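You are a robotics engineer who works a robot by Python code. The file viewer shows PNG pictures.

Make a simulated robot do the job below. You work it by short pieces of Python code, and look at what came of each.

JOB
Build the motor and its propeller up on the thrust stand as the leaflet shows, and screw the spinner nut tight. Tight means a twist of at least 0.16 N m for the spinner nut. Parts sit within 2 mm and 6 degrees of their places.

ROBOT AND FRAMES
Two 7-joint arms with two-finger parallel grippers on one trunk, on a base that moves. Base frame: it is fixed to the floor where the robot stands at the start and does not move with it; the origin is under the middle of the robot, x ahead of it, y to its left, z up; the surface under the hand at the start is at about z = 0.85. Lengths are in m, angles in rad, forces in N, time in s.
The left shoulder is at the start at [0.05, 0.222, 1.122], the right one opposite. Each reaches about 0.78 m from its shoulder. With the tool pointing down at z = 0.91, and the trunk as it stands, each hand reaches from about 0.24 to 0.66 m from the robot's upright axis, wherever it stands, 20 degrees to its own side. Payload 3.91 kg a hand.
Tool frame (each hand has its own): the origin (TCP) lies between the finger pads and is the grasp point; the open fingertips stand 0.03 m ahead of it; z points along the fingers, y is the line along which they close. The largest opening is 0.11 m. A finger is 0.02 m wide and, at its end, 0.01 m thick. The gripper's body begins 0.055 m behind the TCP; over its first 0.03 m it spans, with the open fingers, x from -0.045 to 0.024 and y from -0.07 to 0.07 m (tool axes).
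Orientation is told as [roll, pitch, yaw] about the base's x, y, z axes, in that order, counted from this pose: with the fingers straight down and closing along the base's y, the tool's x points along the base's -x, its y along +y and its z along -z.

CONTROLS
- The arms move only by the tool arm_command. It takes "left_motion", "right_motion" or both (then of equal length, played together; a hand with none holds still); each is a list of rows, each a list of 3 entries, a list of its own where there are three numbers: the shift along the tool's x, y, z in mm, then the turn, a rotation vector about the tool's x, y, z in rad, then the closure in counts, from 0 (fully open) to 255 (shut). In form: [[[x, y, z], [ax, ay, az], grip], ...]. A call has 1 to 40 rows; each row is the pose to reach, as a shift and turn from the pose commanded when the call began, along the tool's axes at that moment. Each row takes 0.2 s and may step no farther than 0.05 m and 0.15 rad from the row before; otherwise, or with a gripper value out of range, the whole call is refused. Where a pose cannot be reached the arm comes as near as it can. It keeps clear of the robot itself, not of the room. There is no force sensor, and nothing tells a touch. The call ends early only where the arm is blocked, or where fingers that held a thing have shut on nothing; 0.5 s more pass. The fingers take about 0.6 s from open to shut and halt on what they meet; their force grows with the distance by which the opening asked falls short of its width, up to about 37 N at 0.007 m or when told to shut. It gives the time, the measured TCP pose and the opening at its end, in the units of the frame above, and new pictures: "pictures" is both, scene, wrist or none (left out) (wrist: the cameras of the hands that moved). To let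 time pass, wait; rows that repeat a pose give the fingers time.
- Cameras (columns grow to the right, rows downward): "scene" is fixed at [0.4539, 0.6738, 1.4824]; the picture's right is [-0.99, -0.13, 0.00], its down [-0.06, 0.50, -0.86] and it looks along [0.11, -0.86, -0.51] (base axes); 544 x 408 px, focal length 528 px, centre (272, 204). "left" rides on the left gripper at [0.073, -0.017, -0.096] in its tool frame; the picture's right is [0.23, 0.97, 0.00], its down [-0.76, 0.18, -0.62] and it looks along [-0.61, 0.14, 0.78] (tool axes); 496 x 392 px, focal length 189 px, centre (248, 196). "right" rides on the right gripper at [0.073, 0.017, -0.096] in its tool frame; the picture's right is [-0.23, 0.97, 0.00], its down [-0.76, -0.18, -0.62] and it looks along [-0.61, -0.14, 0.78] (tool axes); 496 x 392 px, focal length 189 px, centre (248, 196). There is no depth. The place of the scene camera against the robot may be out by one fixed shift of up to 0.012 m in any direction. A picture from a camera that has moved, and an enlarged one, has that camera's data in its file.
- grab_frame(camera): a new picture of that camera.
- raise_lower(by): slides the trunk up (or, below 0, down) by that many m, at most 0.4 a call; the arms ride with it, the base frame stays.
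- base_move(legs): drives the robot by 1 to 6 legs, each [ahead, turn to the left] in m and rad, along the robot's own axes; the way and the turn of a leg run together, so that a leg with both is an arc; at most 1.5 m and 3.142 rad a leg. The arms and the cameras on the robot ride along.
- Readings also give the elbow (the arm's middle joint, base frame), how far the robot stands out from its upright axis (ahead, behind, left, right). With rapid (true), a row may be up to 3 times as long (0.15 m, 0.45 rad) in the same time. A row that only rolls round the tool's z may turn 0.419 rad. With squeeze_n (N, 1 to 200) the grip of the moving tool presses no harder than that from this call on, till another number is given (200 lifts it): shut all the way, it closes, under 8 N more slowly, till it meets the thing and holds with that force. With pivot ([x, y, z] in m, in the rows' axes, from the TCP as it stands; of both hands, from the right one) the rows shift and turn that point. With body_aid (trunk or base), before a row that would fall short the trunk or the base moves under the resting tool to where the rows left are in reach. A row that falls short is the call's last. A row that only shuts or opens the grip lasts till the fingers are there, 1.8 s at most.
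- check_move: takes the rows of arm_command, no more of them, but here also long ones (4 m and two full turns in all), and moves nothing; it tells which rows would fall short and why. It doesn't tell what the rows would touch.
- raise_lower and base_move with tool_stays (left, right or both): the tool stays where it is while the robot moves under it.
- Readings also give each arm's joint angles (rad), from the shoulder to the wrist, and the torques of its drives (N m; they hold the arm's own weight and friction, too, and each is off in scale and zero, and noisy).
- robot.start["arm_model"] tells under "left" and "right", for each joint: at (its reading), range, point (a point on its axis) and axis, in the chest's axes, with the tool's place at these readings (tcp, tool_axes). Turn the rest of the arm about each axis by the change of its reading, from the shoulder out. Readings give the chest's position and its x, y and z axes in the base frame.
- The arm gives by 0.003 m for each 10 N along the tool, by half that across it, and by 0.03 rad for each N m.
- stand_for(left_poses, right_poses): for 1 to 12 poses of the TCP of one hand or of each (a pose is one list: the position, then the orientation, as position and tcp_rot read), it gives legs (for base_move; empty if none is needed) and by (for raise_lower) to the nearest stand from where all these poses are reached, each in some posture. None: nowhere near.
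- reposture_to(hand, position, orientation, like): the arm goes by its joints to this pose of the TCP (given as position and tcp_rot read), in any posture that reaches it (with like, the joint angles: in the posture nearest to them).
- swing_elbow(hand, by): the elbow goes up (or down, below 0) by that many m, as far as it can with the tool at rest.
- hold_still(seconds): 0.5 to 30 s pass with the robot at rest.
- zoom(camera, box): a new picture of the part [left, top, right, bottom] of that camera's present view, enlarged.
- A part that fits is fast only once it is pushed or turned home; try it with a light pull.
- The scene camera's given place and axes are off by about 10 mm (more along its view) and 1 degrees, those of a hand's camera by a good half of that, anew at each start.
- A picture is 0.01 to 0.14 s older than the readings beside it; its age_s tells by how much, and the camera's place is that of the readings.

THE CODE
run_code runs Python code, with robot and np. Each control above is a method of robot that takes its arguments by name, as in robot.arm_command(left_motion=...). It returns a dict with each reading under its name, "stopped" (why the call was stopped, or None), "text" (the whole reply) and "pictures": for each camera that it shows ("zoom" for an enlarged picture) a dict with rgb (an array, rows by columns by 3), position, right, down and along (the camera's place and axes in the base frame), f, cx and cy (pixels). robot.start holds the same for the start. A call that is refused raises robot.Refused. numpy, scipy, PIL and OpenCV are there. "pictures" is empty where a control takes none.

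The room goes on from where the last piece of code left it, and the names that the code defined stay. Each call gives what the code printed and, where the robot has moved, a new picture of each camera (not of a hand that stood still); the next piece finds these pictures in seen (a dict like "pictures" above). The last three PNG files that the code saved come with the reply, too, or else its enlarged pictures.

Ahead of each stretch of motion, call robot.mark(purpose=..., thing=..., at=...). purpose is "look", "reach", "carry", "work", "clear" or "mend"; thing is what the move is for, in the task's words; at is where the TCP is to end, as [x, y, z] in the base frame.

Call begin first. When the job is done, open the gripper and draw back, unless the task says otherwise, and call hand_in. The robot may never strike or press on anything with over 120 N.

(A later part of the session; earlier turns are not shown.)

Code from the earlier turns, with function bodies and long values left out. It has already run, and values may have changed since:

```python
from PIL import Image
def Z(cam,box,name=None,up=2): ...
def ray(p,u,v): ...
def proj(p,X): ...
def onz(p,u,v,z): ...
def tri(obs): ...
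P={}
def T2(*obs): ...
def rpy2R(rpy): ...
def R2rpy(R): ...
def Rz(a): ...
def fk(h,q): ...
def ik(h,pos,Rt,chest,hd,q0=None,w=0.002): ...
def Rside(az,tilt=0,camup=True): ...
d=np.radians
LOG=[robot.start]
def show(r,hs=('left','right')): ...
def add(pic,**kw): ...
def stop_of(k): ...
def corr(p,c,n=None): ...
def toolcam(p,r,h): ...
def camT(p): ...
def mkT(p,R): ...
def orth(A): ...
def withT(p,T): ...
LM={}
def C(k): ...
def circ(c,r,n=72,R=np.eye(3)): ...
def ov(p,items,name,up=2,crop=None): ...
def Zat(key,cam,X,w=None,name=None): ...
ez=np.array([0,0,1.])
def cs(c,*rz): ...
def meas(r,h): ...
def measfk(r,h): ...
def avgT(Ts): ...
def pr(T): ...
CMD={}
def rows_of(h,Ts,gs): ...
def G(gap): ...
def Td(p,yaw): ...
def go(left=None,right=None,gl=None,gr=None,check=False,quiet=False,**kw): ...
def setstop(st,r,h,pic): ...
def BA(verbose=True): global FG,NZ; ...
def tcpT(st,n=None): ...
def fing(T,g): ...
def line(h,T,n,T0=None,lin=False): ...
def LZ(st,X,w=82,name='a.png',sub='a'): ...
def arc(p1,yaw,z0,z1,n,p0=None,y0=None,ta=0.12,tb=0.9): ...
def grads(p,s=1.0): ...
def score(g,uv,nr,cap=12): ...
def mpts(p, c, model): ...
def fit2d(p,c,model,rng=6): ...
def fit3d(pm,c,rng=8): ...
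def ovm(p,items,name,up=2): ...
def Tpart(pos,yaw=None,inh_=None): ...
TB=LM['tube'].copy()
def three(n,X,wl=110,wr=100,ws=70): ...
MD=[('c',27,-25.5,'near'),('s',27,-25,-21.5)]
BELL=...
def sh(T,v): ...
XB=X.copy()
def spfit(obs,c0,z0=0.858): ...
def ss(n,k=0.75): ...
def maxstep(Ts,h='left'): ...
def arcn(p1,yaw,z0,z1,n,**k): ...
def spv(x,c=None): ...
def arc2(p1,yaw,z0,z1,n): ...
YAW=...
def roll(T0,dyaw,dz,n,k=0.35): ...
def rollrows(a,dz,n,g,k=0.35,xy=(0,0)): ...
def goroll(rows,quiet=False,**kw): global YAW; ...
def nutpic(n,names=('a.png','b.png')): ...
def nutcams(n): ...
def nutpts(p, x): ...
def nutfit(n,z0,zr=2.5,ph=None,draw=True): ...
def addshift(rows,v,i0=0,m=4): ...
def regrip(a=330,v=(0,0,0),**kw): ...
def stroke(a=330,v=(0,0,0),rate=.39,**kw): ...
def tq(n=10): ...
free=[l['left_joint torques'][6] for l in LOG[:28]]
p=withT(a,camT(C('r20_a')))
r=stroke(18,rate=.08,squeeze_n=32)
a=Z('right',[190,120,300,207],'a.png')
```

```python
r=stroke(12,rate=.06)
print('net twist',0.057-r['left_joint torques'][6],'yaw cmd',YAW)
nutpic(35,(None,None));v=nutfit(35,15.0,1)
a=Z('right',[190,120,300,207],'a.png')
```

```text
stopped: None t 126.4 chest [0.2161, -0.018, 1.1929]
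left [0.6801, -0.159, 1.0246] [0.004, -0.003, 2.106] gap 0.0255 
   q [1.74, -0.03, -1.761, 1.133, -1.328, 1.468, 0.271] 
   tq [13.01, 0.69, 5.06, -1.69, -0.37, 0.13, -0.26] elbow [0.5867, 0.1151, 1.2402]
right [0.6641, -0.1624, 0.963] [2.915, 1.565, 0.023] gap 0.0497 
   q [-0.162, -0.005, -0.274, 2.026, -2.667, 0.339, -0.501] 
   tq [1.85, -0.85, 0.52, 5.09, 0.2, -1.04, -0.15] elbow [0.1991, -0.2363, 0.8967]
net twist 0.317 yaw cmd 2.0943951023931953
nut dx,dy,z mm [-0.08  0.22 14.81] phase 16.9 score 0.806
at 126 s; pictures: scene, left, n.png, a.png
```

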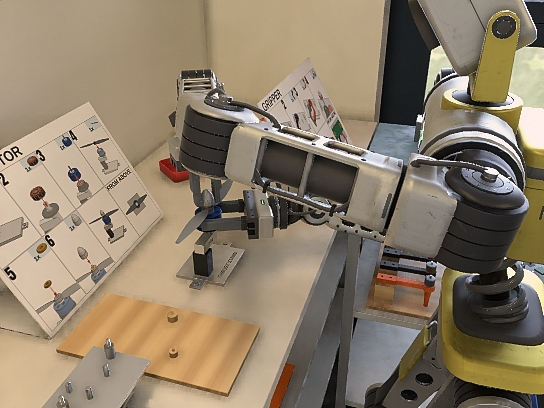

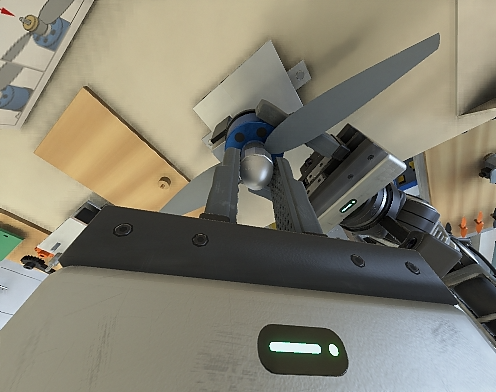

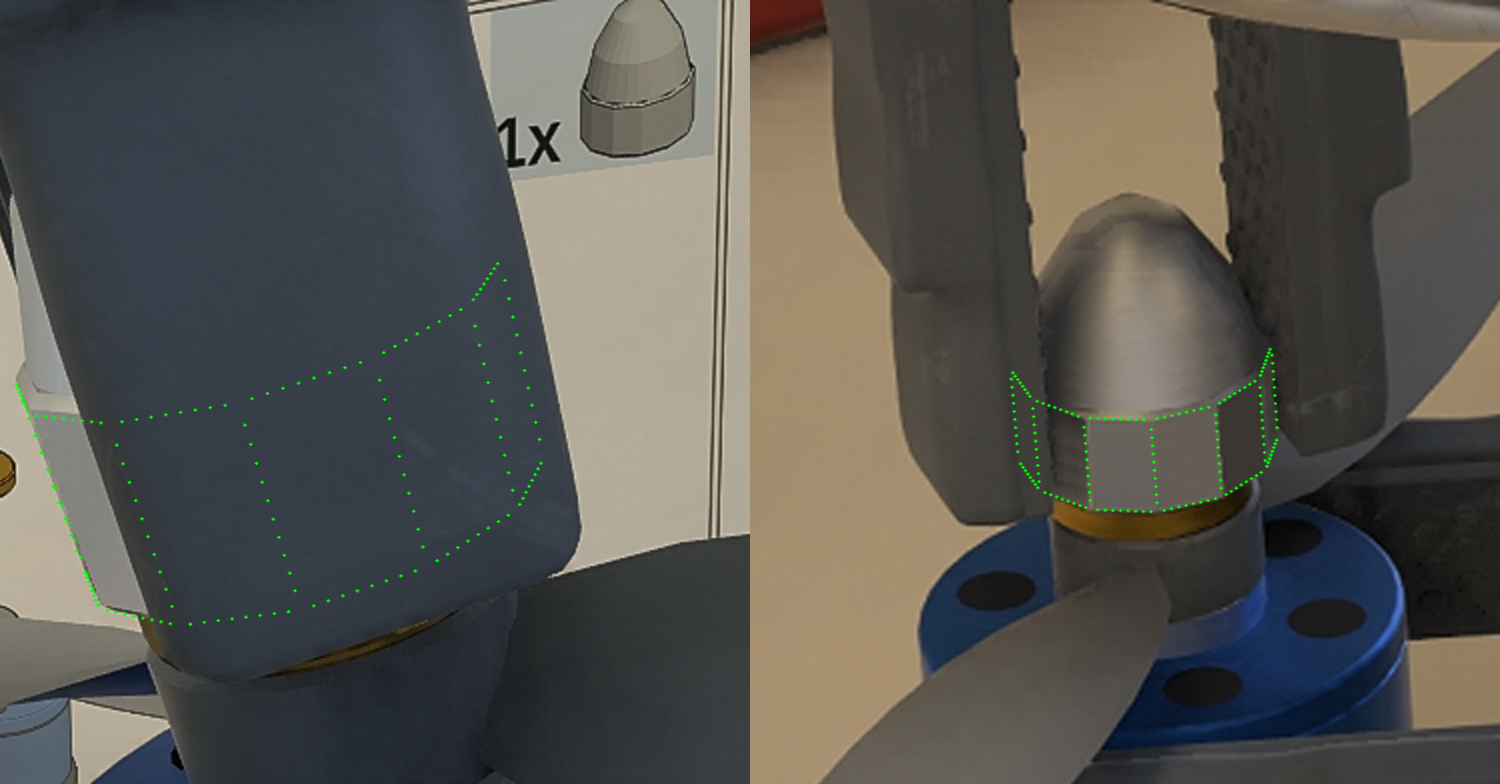

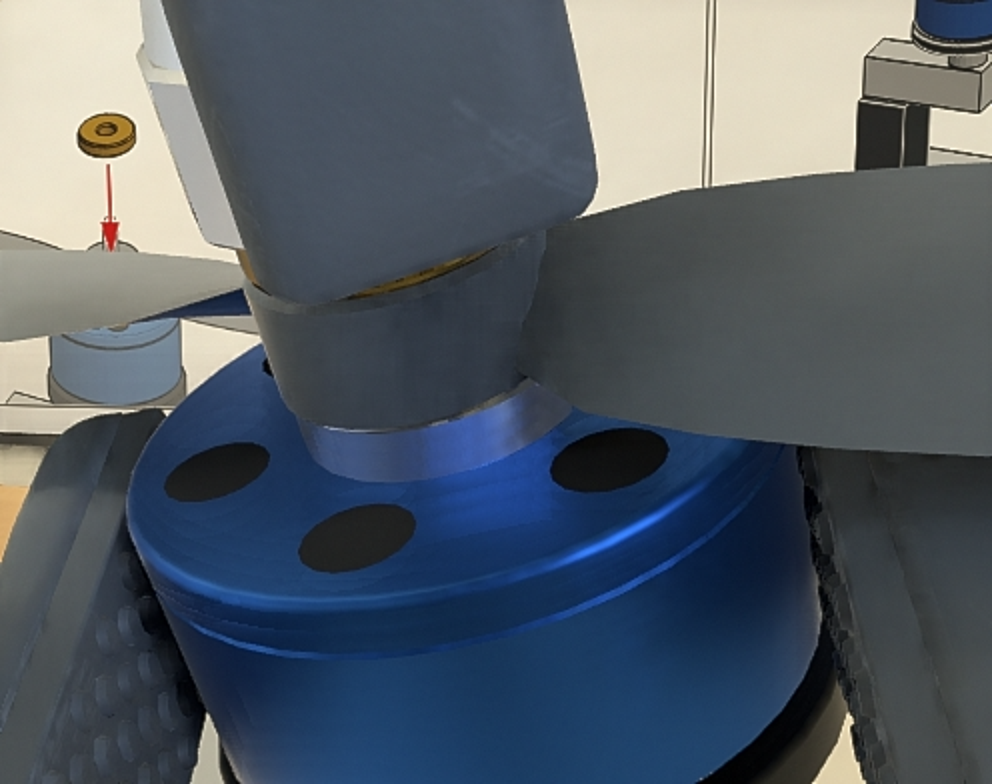

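```python
P['l36_a']=Z('left',[400,15,482,80],'a.png');setstop('l36',LOG[-1],'left',P['l36_a'])
P['s36_a']=Z('scene',[160,195,240,255],'b.png')
zt=XB[2]+.0057
beam=LM['boltp']-LM['boltm'];ab=np.arctan2(beam[1],beam[0]);print(np.degrees(ab))
pts=[np.array([[XB[0]+.127*np.cos(ab+d(k)),XB[1]+.127*np.sin(ab+d(k)),zt]]) for k in (0,-2,-4,-6)]
pts=[circ(q[0],.0006,12) for q in pts]
ov(C('l36_a'),pts,'a.png');ov(C('s36_a'),pts,'b.png')
```

```text
79.09969866001796
at 126 s; pictures: a.png, b.png
```

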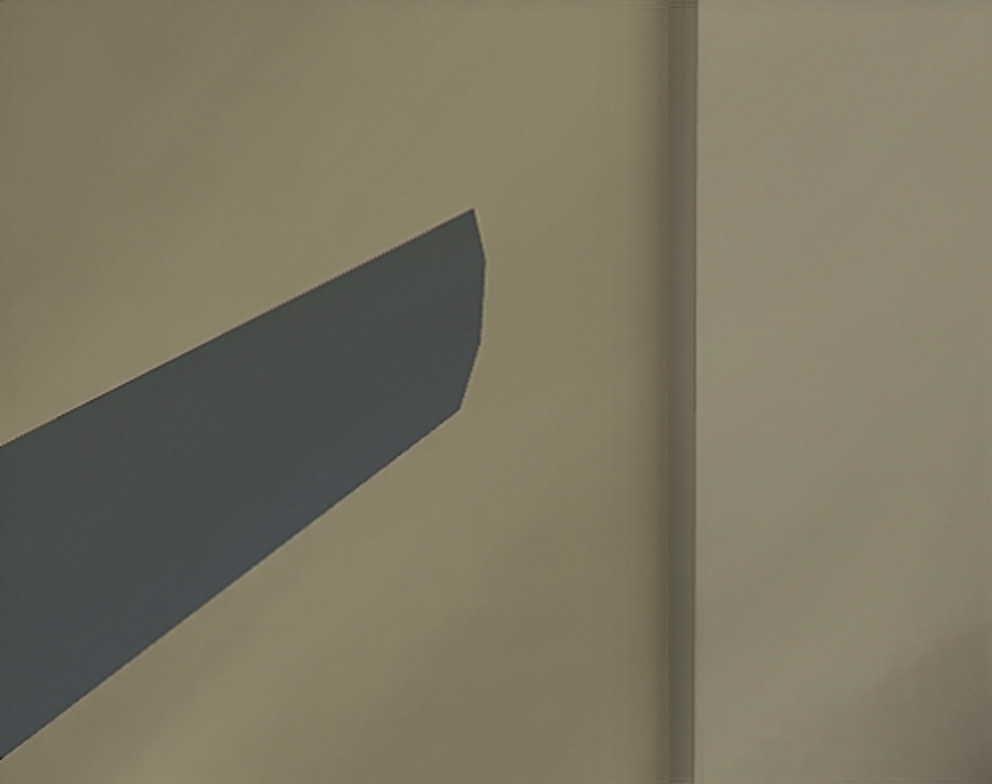

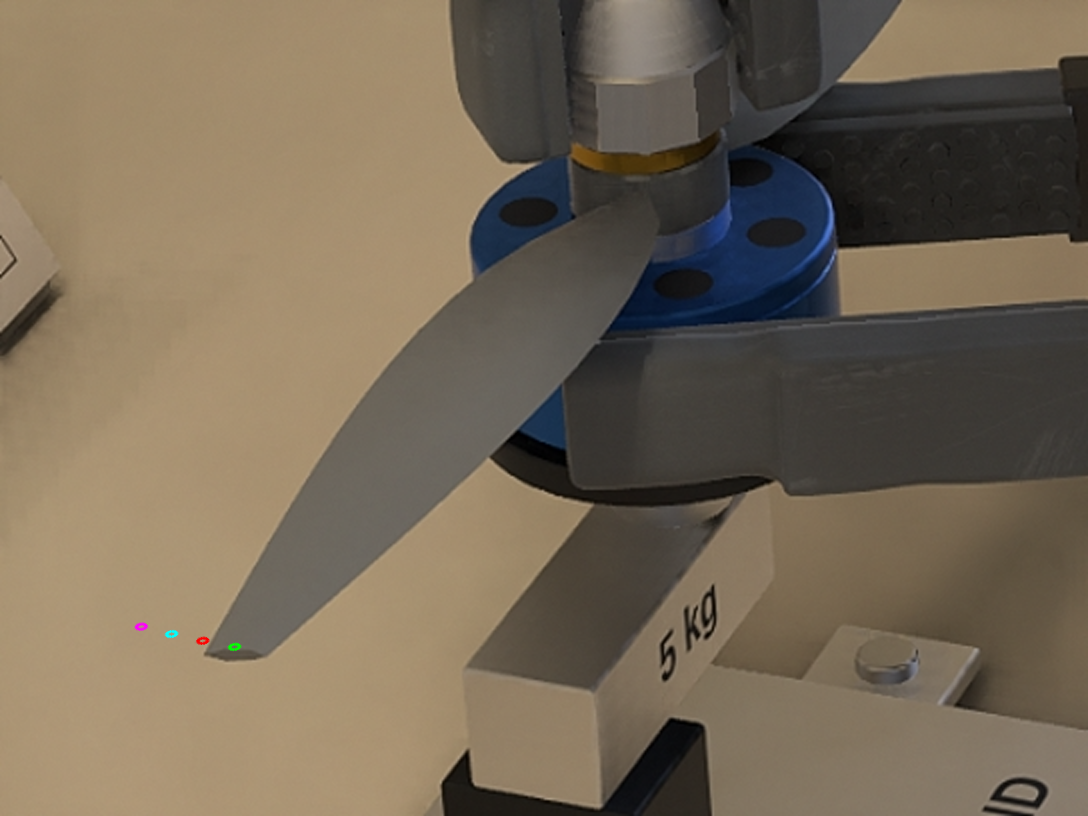

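```python
TL=sh(CMD['left'],[-30,50,140])
TRe=CMD['right']@mkT([0,0,-.13],np.eye(3))
n=14;S=ss(n);p0=CMD['left'][:3,3]
Tl=[mkT(p0+(TL[:3,3]-p0)*np.array([s**3.5,s**3.5,s]),TL[:3,:3]) for s in S]
Tr=[CMD['right'].copy()]*4+line('right',TRe,10)
if go(Tl,Tr,G(.05),G(.074),check=True):
    robot.mark(purpose='clear',thing='spinner nut',at=TL[:3,3].tolist())
    r=go([CMD['left']],gl=G(.05),quiet=True)
    r=go(Tl,Tr,G(.05),G(.074))
    ps=Zat('s40_a','scene',XB,100,'a.png')
    p=LZ('r40',XB+ez*.005,110,sub='a');q=fit2d(p,TB,MD,8);qs=fit2d(ps,TB,MD)
    X=fit3d([(qs,BELL[1:3]),(q,BELL[1:3])],XB);print('bell',(X-TB)*1000)
    Image.fromarray(p['rgb']).resize((992,784),Image.BICUBIC).save('b.png')
```

```text
every row is in reach
stopped: None t 130.1 chest [0.2163, -0.019, 1.1928]
left [0.6507, -0.1077, 1.164] [0.007, -0.001, 2.097] gap 0.0504 
   q [2.0, 0.141, -1.628, 1.323, -1.152, 1.677, 0.319] 
   tq [13.64, 1.5, 5.64, -2.5, -0.01, 0.0, 0.06] elbow [0.5731, 0.1672, 1.3126]
right [0.539, -0.1951, 0.9624] [-2.942, 1.563, 0.457] gap 0.0741 
   q [-0.602, 0.25, -0.216, 2.349, -2.4, 0.164, -0.654] 
   tq [-1.39, 1.74, 1.0, 5.06, -0.1, -1.32, -0.2] elbow [0.0697, -0.2885, 0.9413]
left cmd [ 0.6502 -0.1083  1.1642  0.      0.      2.0944] fk [ 0.6497 -0.1092  1.1645  0.007  -0.0009  2.0959]
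right cmd [ 0.5391 -0.1957  0.9622  2.8798  1.5708  0.    ] fk [ 0.5385 -0.197   0.9635 -2.8601  1.5644  0.5411]
  2d shift px [ 1.14 -2.09] score 0.783
  2d shift px [-1.37  0.82] score 0.591
  2d shift px [ 1.59 -0.77] score 0.56
  2d shift px [ 0.07 -0.46] score 0.728
  tri res mm [0.01 0.01]
bell [-0.431  -0.0694  8.5777]
at 130 s; pictures: scene, right, left, a.png, b.png
```

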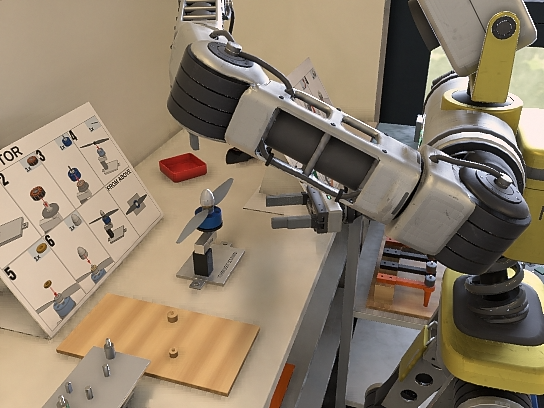

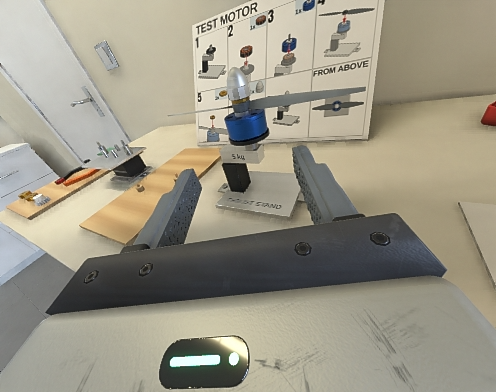

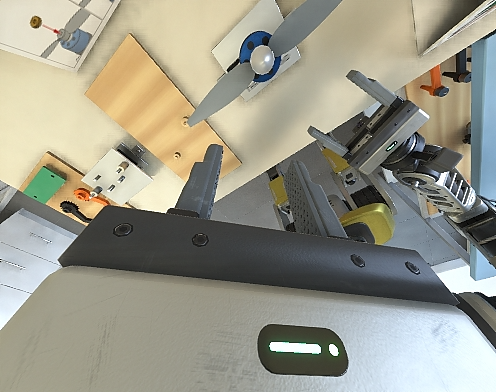

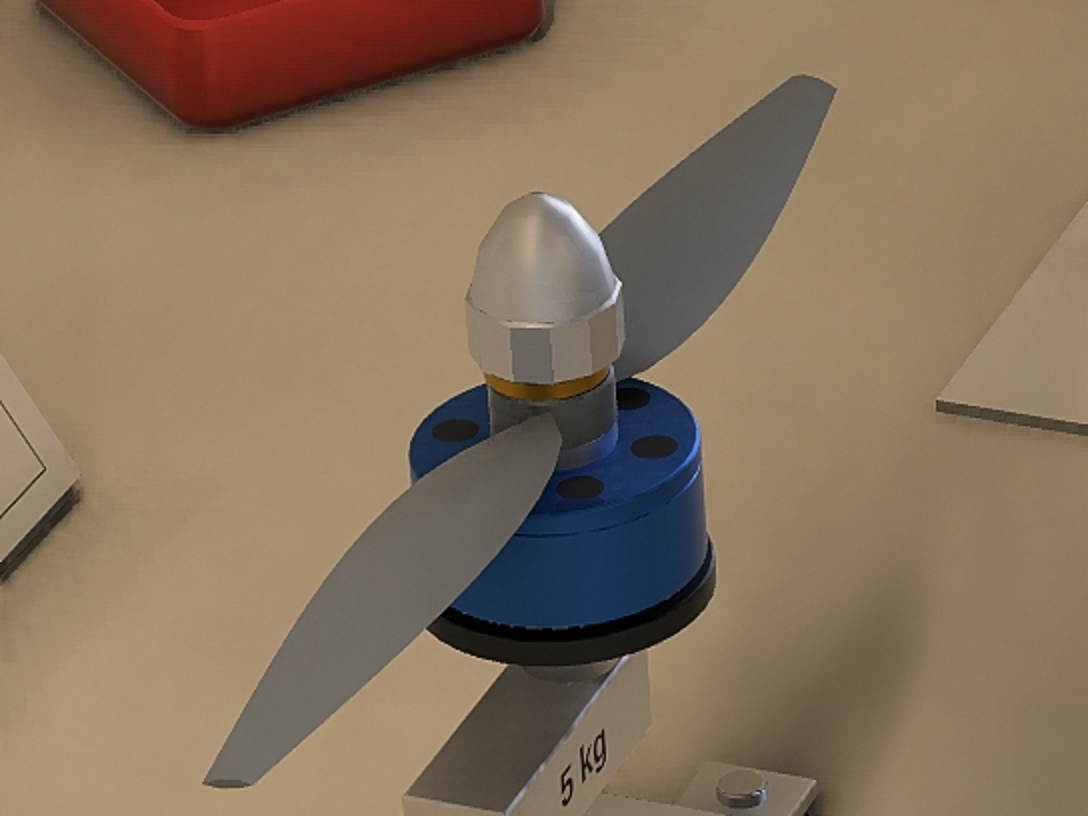

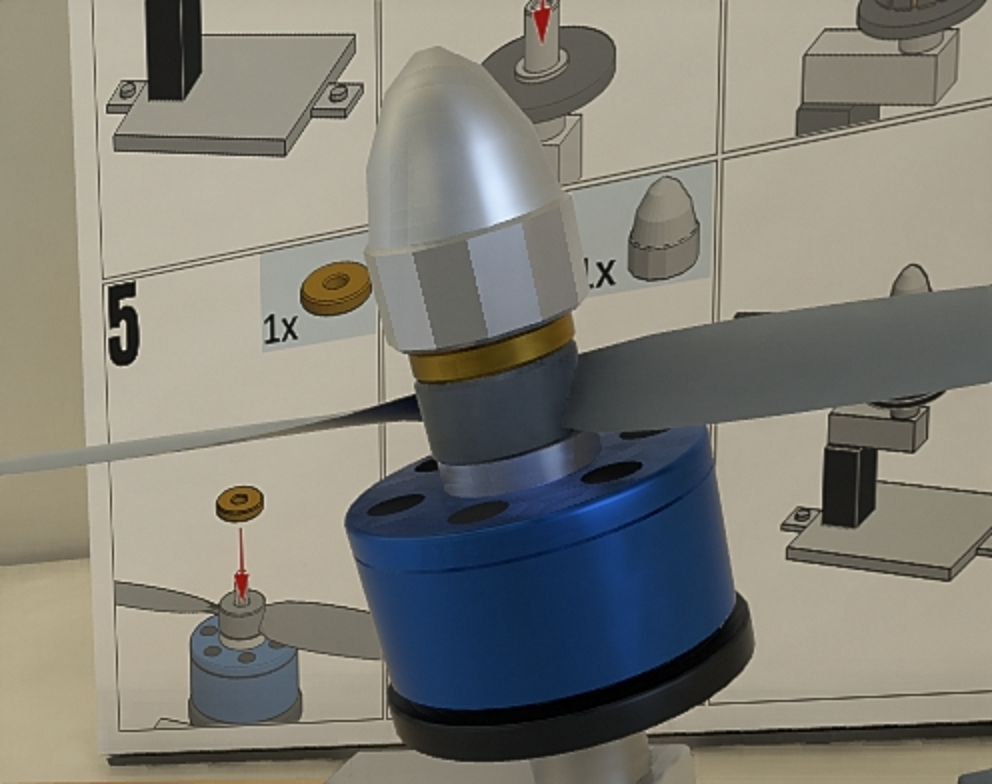

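Request:
hand_in()

```text
Handed in.
```

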